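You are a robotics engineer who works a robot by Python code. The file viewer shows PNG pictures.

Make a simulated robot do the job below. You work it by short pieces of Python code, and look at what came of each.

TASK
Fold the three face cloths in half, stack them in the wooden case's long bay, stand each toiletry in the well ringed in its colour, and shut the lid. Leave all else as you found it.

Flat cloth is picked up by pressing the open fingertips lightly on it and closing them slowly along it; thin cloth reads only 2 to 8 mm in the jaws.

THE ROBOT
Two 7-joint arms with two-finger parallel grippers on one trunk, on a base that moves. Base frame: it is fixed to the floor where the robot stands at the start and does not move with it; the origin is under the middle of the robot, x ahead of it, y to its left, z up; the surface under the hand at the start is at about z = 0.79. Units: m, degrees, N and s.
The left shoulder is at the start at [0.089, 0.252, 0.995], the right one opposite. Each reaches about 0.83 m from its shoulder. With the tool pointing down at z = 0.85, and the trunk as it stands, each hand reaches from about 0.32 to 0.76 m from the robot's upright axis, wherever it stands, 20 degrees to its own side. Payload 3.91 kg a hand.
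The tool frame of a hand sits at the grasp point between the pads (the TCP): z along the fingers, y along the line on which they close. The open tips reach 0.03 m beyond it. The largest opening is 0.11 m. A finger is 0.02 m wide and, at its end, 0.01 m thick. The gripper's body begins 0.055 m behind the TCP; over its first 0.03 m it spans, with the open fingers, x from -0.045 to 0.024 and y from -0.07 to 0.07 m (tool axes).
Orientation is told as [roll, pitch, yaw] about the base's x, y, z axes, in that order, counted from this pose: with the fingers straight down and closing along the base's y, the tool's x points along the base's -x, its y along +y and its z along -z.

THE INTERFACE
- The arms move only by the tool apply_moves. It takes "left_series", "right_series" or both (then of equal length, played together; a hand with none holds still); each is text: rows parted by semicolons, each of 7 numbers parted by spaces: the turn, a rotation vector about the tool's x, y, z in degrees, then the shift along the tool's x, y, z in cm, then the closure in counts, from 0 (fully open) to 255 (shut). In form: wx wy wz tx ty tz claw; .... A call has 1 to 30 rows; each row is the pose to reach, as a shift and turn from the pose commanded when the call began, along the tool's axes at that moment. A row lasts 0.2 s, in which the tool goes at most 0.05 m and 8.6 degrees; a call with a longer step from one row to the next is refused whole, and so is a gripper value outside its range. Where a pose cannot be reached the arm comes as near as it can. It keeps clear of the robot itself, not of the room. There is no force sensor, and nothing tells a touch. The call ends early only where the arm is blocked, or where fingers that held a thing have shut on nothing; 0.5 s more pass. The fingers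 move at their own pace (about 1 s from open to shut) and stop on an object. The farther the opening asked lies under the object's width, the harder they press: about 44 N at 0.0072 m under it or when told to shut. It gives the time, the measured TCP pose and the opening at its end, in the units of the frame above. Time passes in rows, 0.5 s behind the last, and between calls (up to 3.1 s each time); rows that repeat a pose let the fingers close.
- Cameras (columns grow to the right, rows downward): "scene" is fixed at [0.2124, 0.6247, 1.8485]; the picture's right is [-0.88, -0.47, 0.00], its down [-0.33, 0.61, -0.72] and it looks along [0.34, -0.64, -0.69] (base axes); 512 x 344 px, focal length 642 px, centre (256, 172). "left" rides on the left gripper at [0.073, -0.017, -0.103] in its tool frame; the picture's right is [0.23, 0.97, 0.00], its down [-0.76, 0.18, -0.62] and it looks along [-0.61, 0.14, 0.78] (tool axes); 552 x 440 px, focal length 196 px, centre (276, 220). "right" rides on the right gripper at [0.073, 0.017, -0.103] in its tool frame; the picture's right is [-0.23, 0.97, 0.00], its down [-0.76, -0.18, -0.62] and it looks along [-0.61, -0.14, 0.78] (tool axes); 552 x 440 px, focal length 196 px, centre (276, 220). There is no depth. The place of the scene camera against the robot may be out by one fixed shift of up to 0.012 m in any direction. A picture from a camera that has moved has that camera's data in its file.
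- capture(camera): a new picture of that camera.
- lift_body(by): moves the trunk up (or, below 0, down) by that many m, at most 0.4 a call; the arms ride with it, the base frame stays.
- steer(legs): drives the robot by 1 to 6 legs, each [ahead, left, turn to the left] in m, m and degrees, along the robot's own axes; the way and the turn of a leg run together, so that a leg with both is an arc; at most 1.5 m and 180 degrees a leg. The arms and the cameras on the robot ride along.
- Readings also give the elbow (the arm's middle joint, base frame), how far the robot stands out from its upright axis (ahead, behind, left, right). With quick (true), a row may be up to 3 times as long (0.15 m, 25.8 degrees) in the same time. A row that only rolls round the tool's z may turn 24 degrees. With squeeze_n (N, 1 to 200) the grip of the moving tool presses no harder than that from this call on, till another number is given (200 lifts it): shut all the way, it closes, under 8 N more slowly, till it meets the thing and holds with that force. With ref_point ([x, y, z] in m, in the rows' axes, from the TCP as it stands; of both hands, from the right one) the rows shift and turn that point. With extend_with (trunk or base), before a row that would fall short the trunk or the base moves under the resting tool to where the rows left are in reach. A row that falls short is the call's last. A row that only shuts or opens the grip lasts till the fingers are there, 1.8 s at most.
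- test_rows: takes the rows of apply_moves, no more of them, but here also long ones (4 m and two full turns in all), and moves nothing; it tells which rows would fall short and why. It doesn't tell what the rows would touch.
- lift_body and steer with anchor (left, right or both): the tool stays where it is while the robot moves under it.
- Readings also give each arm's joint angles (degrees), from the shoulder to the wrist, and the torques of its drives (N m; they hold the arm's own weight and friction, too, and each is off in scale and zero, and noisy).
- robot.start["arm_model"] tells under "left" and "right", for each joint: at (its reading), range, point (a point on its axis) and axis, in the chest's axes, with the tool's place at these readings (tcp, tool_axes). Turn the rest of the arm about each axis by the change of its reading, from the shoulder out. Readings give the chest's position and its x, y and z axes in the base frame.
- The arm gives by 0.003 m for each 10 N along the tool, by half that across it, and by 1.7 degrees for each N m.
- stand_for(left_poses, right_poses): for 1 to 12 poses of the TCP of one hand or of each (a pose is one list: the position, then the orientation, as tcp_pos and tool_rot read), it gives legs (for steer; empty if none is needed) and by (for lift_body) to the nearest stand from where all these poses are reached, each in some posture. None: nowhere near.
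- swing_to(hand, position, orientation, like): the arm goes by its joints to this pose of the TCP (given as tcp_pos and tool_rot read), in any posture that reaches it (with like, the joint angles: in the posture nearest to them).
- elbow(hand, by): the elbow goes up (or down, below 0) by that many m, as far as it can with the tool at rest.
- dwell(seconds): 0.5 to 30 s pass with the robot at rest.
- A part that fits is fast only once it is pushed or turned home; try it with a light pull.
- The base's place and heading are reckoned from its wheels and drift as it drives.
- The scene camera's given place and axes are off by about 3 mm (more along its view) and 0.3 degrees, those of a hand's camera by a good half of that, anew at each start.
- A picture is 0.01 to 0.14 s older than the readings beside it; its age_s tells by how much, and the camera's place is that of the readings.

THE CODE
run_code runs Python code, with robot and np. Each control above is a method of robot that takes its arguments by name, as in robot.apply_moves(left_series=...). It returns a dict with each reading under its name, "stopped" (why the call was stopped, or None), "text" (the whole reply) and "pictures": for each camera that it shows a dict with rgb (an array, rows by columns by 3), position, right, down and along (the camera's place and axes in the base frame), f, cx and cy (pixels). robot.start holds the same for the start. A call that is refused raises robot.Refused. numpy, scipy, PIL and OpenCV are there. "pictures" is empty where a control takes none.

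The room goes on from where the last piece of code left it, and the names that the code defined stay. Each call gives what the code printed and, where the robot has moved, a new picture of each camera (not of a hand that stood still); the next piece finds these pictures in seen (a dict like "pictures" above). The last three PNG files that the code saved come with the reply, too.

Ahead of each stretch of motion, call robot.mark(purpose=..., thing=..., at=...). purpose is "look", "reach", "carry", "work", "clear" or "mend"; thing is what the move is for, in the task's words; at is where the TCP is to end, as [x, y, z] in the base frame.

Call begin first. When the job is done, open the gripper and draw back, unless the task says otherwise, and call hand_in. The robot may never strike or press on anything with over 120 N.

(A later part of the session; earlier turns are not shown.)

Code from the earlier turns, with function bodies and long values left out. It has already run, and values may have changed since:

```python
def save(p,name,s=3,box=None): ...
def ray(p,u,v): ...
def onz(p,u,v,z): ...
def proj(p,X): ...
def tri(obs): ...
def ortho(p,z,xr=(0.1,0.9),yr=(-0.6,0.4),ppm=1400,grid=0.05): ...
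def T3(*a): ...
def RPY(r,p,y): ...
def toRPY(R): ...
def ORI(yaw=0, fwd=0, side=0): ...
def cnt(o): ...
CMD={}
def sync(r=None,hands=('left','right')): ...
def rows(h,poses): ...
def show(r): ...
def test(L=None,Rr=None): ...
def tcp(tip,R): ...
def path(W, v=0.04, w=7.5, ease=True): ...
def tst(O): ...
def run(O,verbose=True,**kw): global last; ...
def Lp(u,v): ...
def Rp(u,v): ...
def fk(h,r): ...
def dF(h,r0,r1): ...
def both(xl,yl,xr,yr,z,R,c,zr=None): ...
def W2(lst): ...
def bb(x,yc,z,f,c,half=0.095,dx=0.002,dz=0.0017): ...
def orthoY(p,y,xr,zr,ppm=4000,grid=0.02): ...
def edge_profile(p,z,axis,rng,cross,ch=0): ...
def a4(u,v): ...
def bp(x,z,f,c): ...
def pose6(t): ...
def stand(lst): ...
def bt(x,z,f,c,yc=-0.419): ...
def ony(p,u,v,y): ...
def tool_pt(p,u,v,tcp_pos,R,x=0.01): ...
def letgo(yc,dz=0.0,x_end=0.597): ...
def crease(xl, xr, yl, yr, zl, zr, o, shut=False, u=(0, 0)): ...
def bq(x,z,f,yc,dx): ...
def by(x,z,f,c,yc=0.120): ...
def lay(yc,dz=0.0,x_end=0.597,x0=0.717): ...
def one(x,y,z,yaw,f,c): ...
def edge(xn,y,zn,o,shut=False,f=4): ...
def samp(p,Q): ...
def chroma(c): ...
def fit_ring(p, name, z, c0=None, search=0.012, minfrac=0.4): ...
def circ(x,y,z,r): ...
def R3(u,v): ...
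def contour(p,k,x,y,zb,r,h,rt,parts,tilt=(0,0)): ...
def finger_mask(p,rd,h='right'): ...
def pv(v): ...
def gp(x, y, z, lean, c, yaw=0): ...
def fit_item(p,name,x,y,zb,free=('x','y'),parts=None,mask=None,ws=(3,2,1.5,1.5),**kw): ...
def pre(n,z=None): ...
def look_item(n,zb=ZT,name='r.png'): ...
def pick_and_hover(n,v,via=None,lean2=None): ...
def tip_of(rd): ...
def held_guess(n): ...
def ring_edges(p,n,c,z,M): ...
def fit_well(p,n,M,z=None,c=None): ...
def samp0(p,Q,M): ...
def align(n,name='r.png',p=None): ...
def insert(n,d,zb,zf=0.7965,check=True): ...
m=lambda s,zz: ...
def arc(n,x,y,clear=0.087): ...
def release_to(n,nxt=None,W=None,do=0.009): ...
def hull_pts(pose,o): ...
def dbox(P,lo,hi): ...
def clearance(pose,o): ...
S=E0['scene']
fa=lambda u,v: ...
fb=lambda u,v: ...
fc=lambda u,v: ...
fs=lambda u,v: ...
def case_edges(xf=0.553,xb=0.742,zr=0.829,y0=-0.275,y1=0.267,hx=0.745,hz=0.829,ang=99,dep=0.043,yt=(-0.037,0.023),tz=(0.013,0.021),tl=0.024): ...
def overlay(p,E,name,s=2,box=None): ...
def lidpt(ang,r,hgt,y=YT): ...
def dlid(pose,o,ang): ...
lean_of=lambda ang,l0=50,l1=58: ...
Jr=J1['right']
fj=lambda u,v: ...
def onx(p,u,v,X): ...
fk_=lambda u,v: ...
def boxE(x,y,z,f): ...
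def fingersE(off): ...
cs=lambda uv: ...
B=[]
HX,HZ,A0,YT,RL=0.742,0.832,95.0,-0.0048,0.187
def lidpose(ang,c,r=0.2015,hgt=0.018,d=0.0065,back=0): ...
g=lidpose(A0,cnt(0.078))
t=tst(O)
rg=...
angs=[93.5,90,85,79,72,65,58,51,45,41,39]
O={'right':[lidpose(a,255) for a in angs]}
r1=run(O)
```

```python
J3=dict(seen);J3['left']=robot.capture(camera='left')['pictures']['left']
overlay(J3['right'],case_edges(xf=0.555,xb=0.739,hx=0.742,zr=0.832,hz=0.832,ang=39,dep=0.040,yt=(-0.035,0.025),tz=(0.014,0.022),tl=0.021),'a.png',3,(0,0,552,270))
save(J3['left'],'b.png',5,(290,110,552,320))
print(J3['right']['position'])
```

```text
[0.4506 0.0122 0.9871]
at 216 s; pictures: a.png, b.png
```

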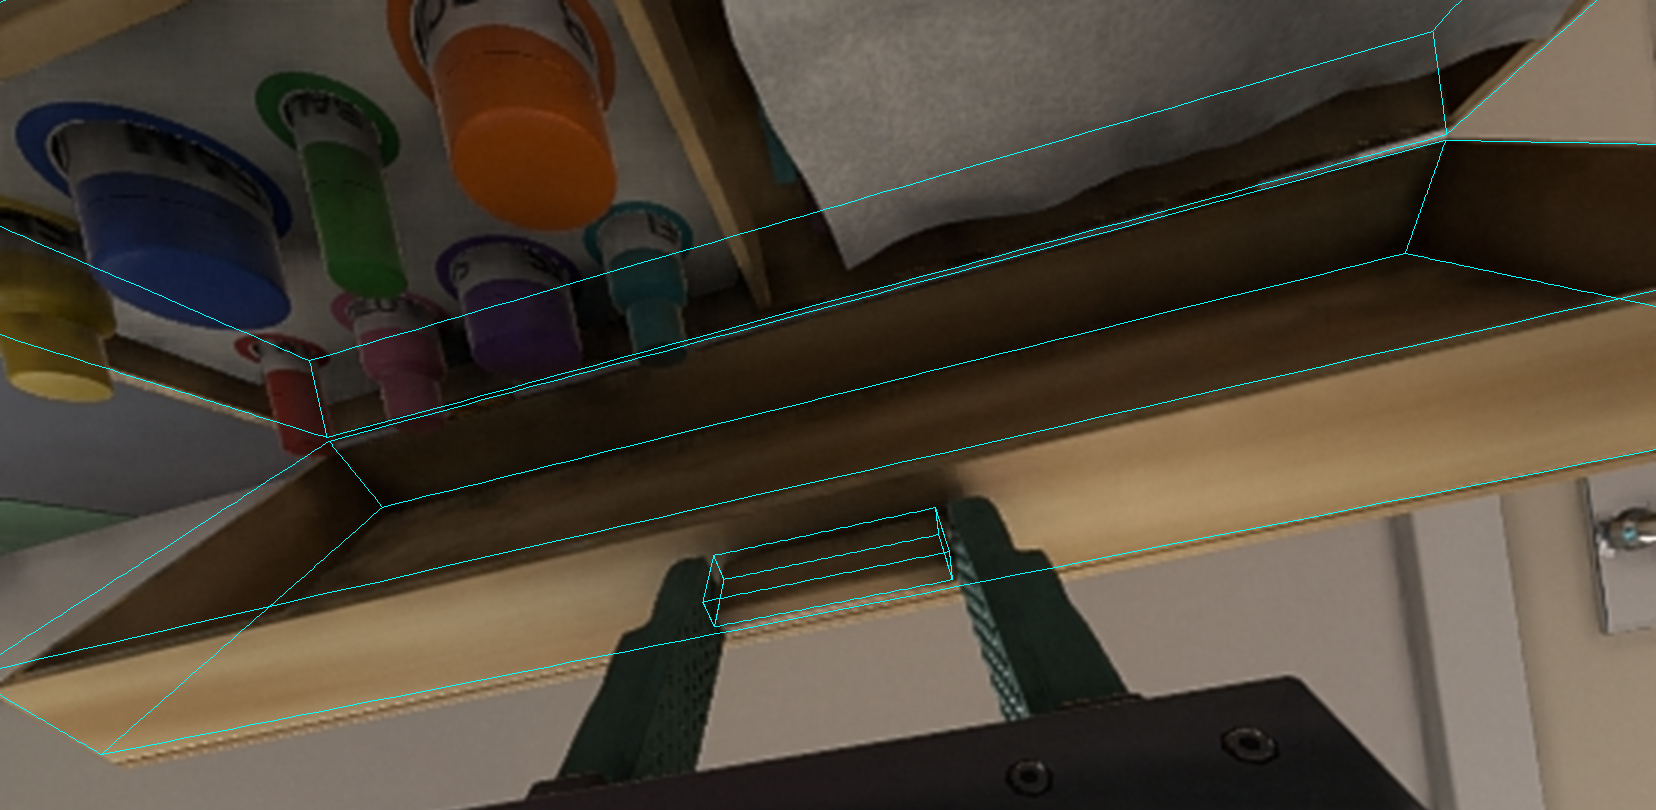

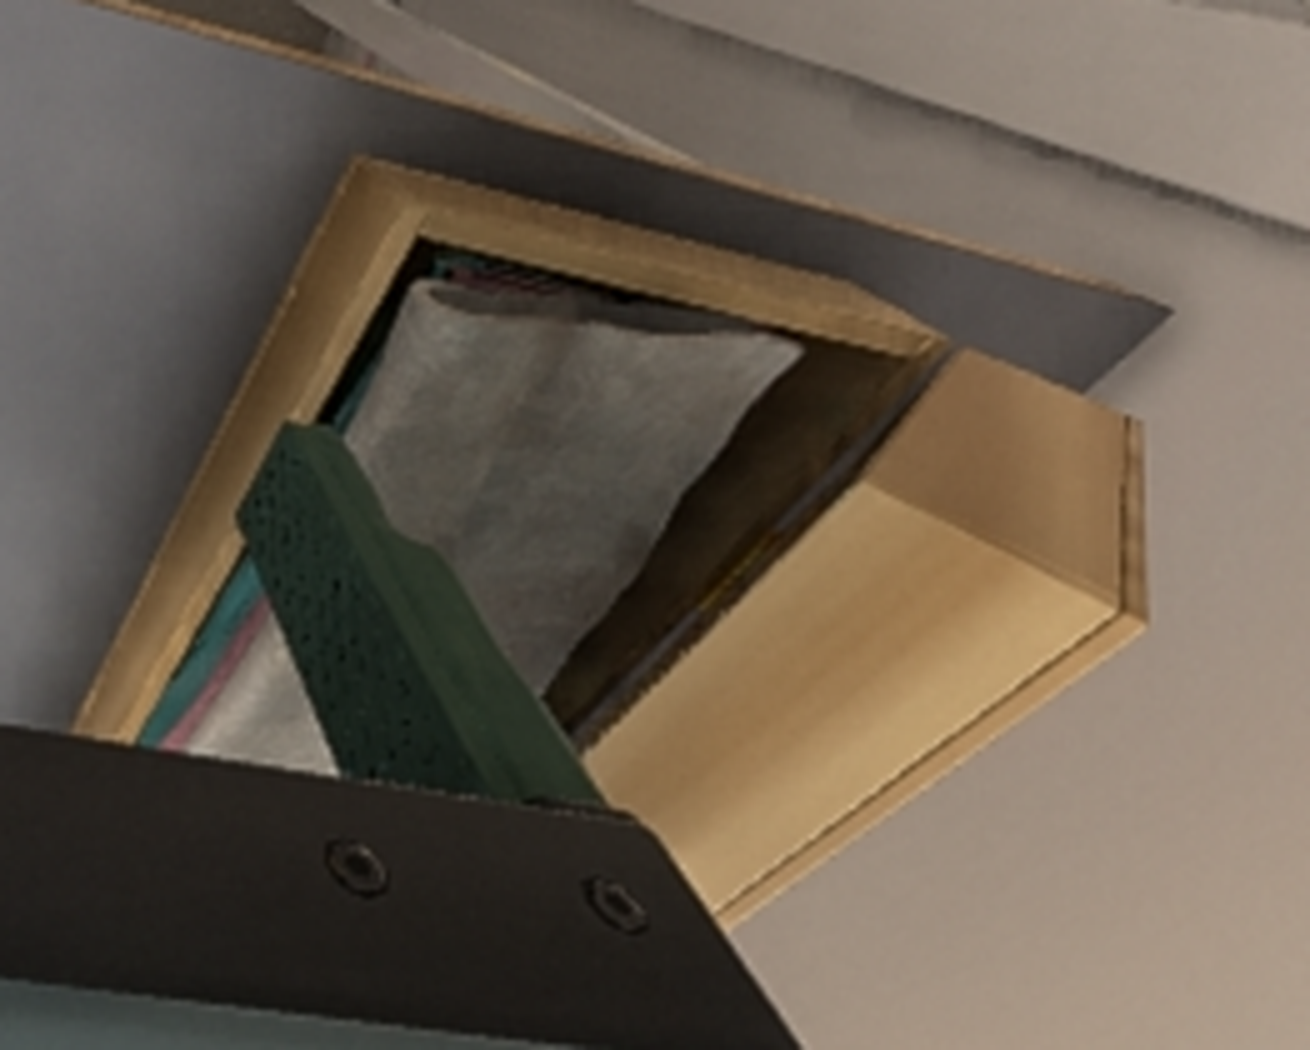

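```python
angs=[37,32.5,26,19.5,13.5,8.5,5,2.6,1.2,0.3,-0.3]
O={'right':[lidpose(a,255) for a in angs]};t=tst(O)
if 'every row' in t['text']:
    r2=run(O);print(dF('right',r1,r2))
```

```text
rows 11
every row is in reach
right tcp [0.5194, -0.0039, 0.8627] err mm [-1.1  0.9  1.3] rot [0.2, -58.3, 0.1] open 0.0599 
   q [142.2, 10.7, -110.3, 121.8, -139.5, 91.1, -62.1] tau [16.72, 2.46, 5.35, -1.55, -0.27, 0.92, 0.11]
[ 7.3259  3.1136 -0.2734]
at 218 s; pictures: scene, right
```

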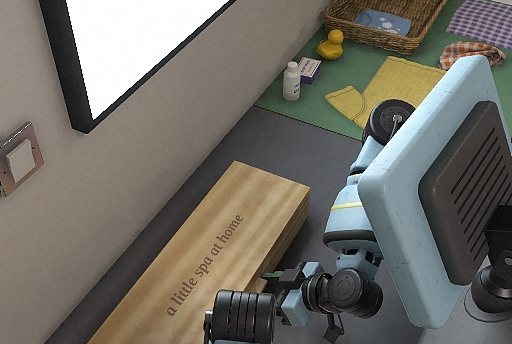

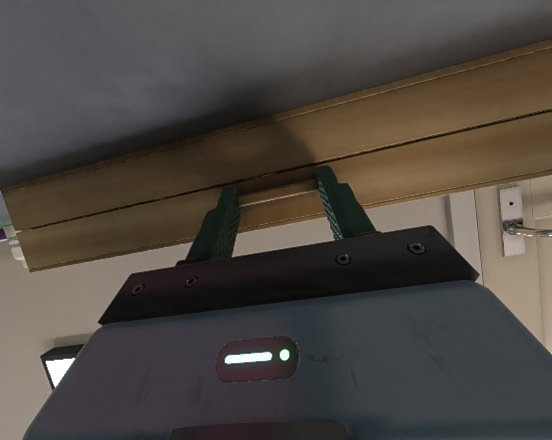

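```python
J4=dict(seen);J4['left']=robot.capture(camera='left')['pictures']['left']
save(J4['right'],'a.png',6,(300,40,552,220))
save(J4['left'],'b.png',7,(320,120,530,290))
p=J4['right']
from scipy.ndimage import map_coordinates
G=p['rgb'].astype(float).mean(2)
for y in (-0.2,-0.1,0.05,0.08,0.12):
    zs=np.arange(0.826,0.840,0.0005);uv=proj(p,np.stack([np.full_like(zs,0.555),np.full_like(zs,y),zs],1))
    print(y,np.round(map_coordinates(G,[uv[:,1],uv[:,0]],order=1)).astype(int).tolist())
```

```text
-0.2 [60, 60, 60, 60, 60, 60, 60, 60, 60, 60, 60, 59, 59, 60, 60, 60, 52, 42, 32, 24, 26, 34, 52, 65, 65, 65, 65, 65, 65]
-0.1 [57, 57, 56, 56, 55, 56, 56, 55, 55, 54, 54, 54, 53, 54, 57, 54, 39, 26, 14, 26, 46, 52, 56, 56, 55, 54, 54, 55, 56]
0.05 [87, 86, 87, 88, 87, 87, 88, 87, 86, 84, 85, 93, 106, 95, 74, 46, 30, 32, 57, 70, 76, 75, 74, 74, 75, 75, 76, 75, 75]
0.08 [97, 96, 96, 96, 97, 97, 96, 94, 92, 90, 93, 103, 112, 72, 39, 15, 27, 50, 77, 84, 86, 86, 85, 84, 84, 84, 84, 84, 84]
0.12 [93, 94, 94, 95, 95, 95, 95, 93, 92, 93, 97, 106, 94, 55, 26, 21, 38, 69, 84, 88, 87, 85, 84, 83, 83, 83, 84, 84, 84]
at 218 s; pictures: a.png, b.png
```

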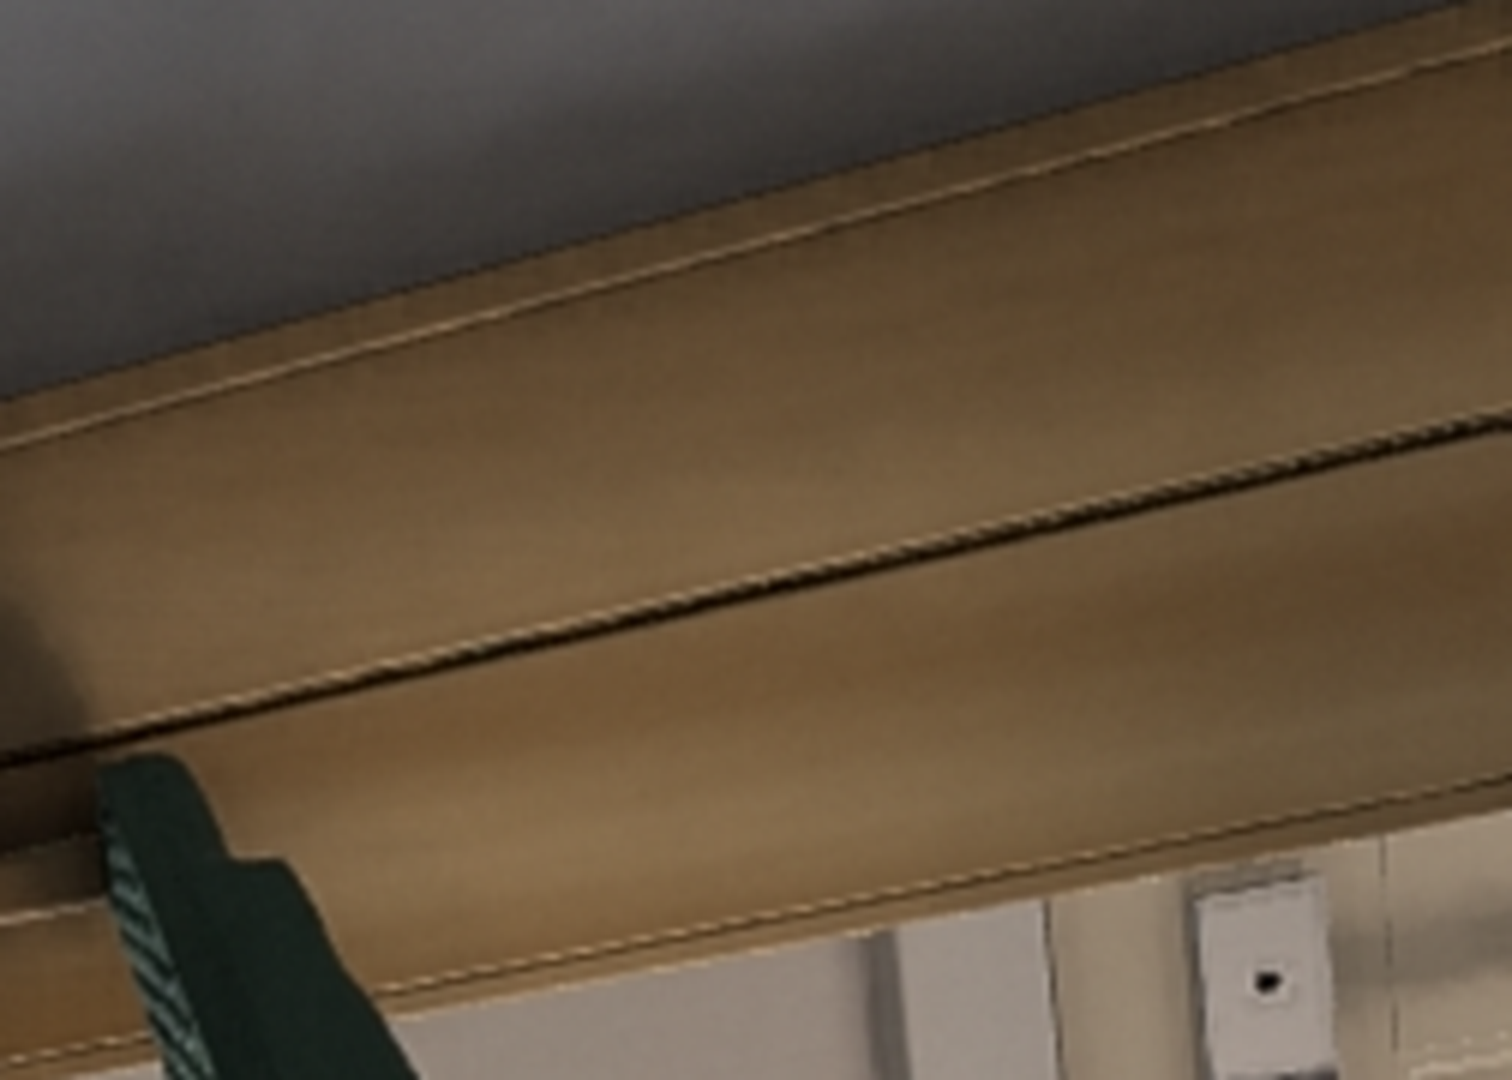

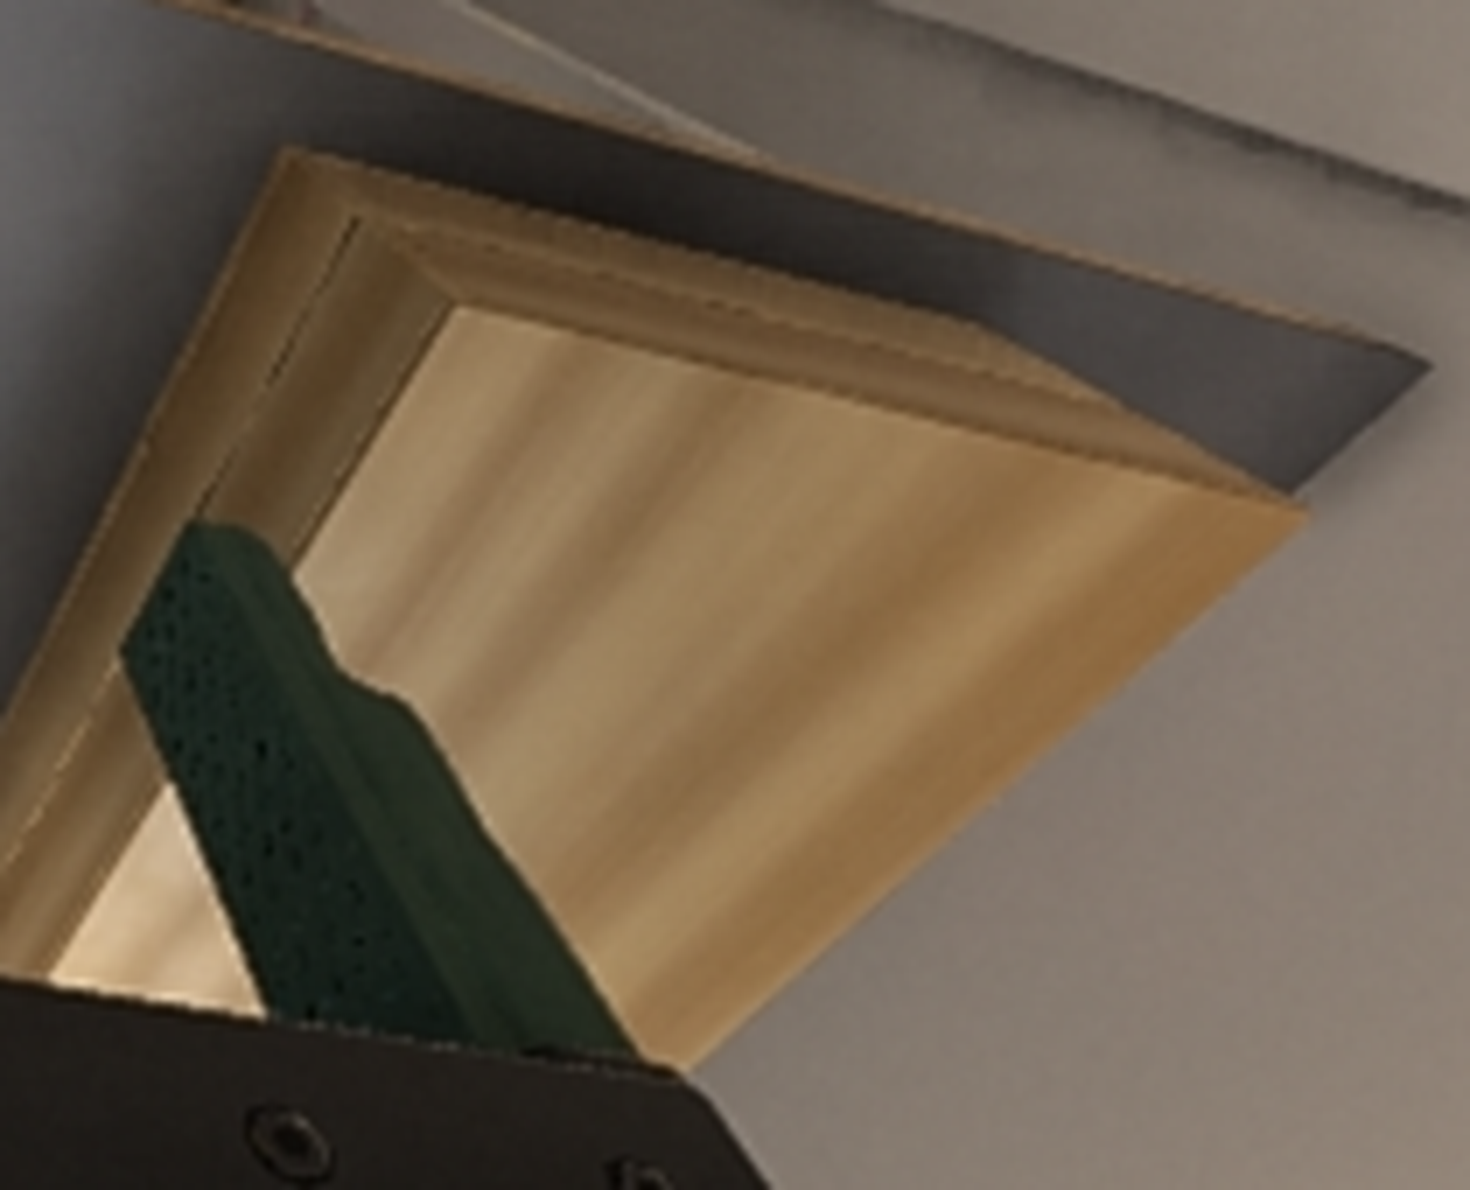

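```python
q=lidpose(-0.8,255)
r3=run({'right':[q]});print(dF('right',r2,r3))
p1,R1,_=CMD['right'];c2=cnt(0.082)
CMDs=dict(CMD);CMD['right']=(p1,R1,c2)
W=[(p1-0.03*R1[:,2]+[0,0,0.002],R1,cnt(0.095)),(np.array([0.468,-0.06,0.93]),ORI(0,42),0),(np.array([0.45,-0.16,0.985]),ORI(0,22),0)]
O=path({'right':W},v=[0.022,0.04,0.04]);t=tst(O)
print('clear',min(dlid(x,0.11*(1-x[2]/255),0) for x in O['right']),min(hull_pts(x,0.11)[:,2].min() for x in O['right']))
CMD.update(CMDs)
if 'every row' in t['text']:
    robot.mark(purpose="clear",thing="lid",at=[0.45,-0.16,0.985])
    r4=run({'right':[(p1,R1,c2)]+O['right']})
```

```text
right tcp [0.5195, -0.004, 0.8618] err mm [-0.8  0.8  2.2] rot [0.2, -58.2, 0.1] open 0.0599 
   q [142.1, 10.7, -110.3, 121.7, -139.5, 91.0, -62.1] tau [14.59, 2.51, 4.63, -0.64, 0.2, 0.72, 0.14]
[1.692  0.8216 3.3661]
rows 9
every row is in reach
clear 0.011876745933096011 0.8236198732424314
right tcp [0.4504, -0.1601, 0.9856] err mm [ 0.4 -0.1  0.6] rot [0.1, -22.0, 0.2] open 0.11 
   q [154.1, 43.8, -88.0, 125.9, -82.7, 92.1, -98.3] tau [13.91, -2.06, 5.9, -3.23, -0.22, -0.04, -0.05]
at 221 s; pictures: scene, right
```

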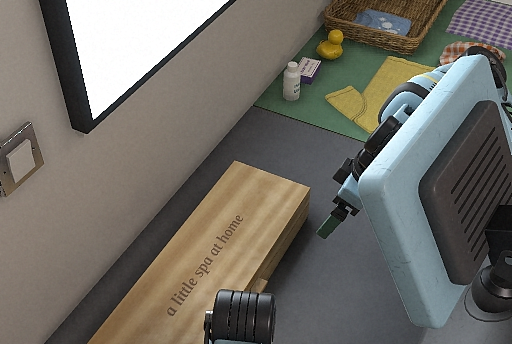

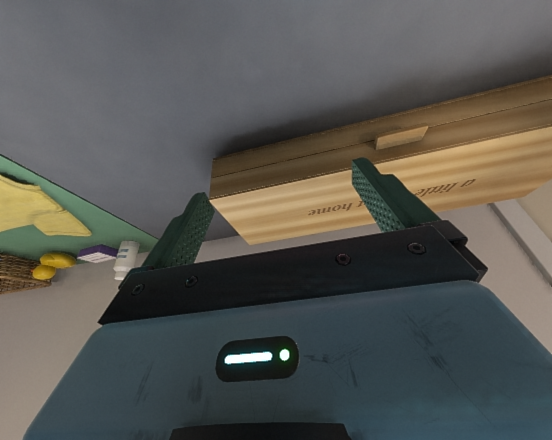

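```python
J5=dict(seen)
a=robot.start['pictures']['scene']['rgb'];b=J5['scene']['rgb']
save(np.vstack([a,b]),'a.png',2)
save(J5['right'],'b.png',4,(190,60,552,260))
d=np.abs(a.astype(int)-b).max(2).clip(0,80)*3
save(d.astype(np.uint8),'c.png',2)
```

```text
at 221 s; pictures: a.png, b.png, c.png
```

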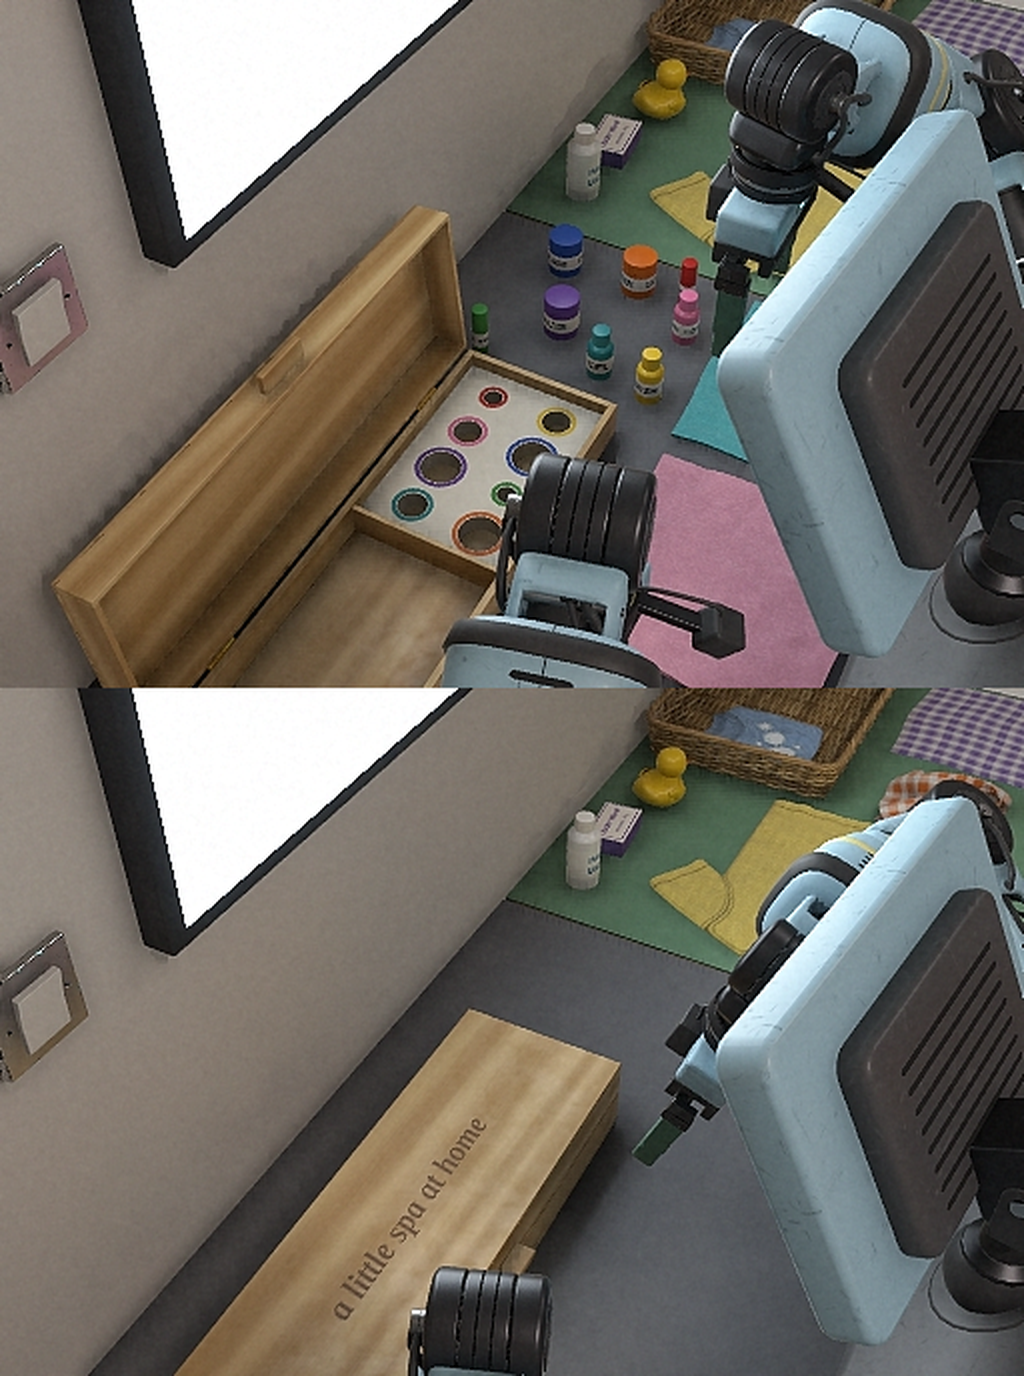

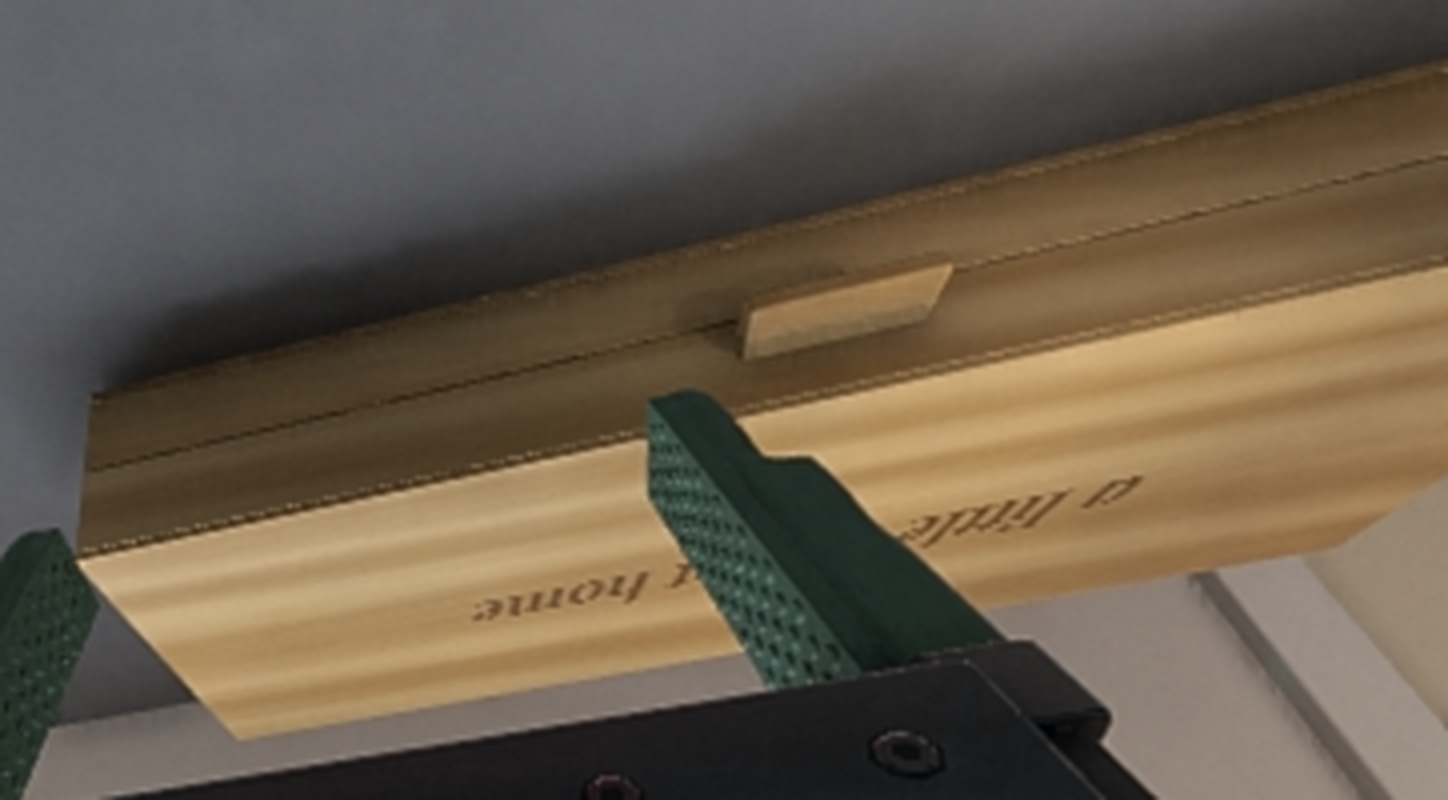

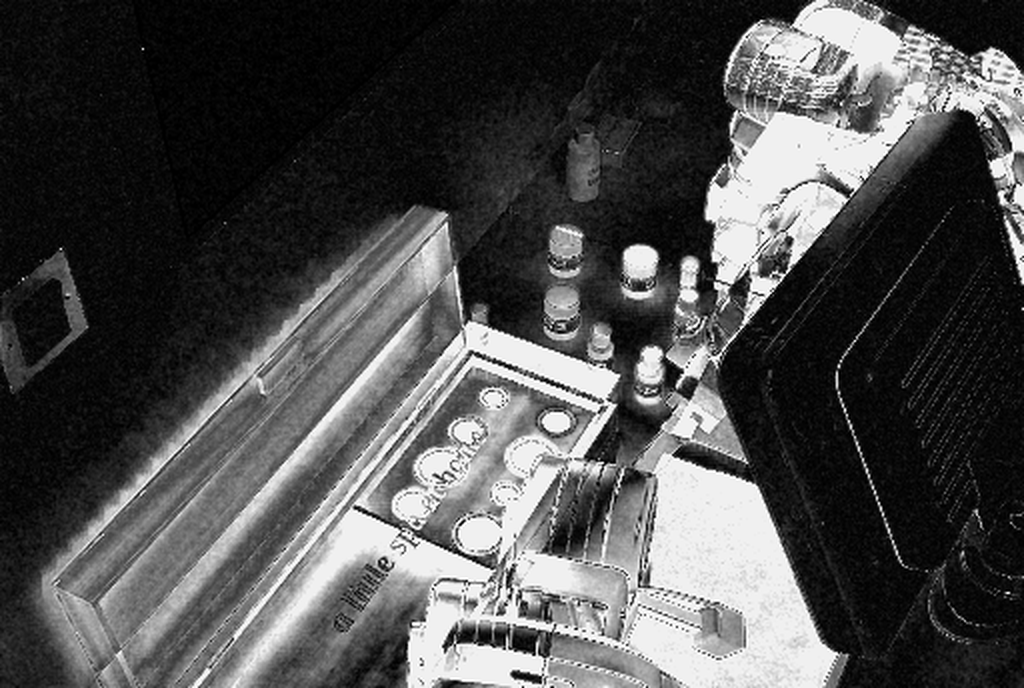

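Request:
hand_in()

```text
Handed in.
```

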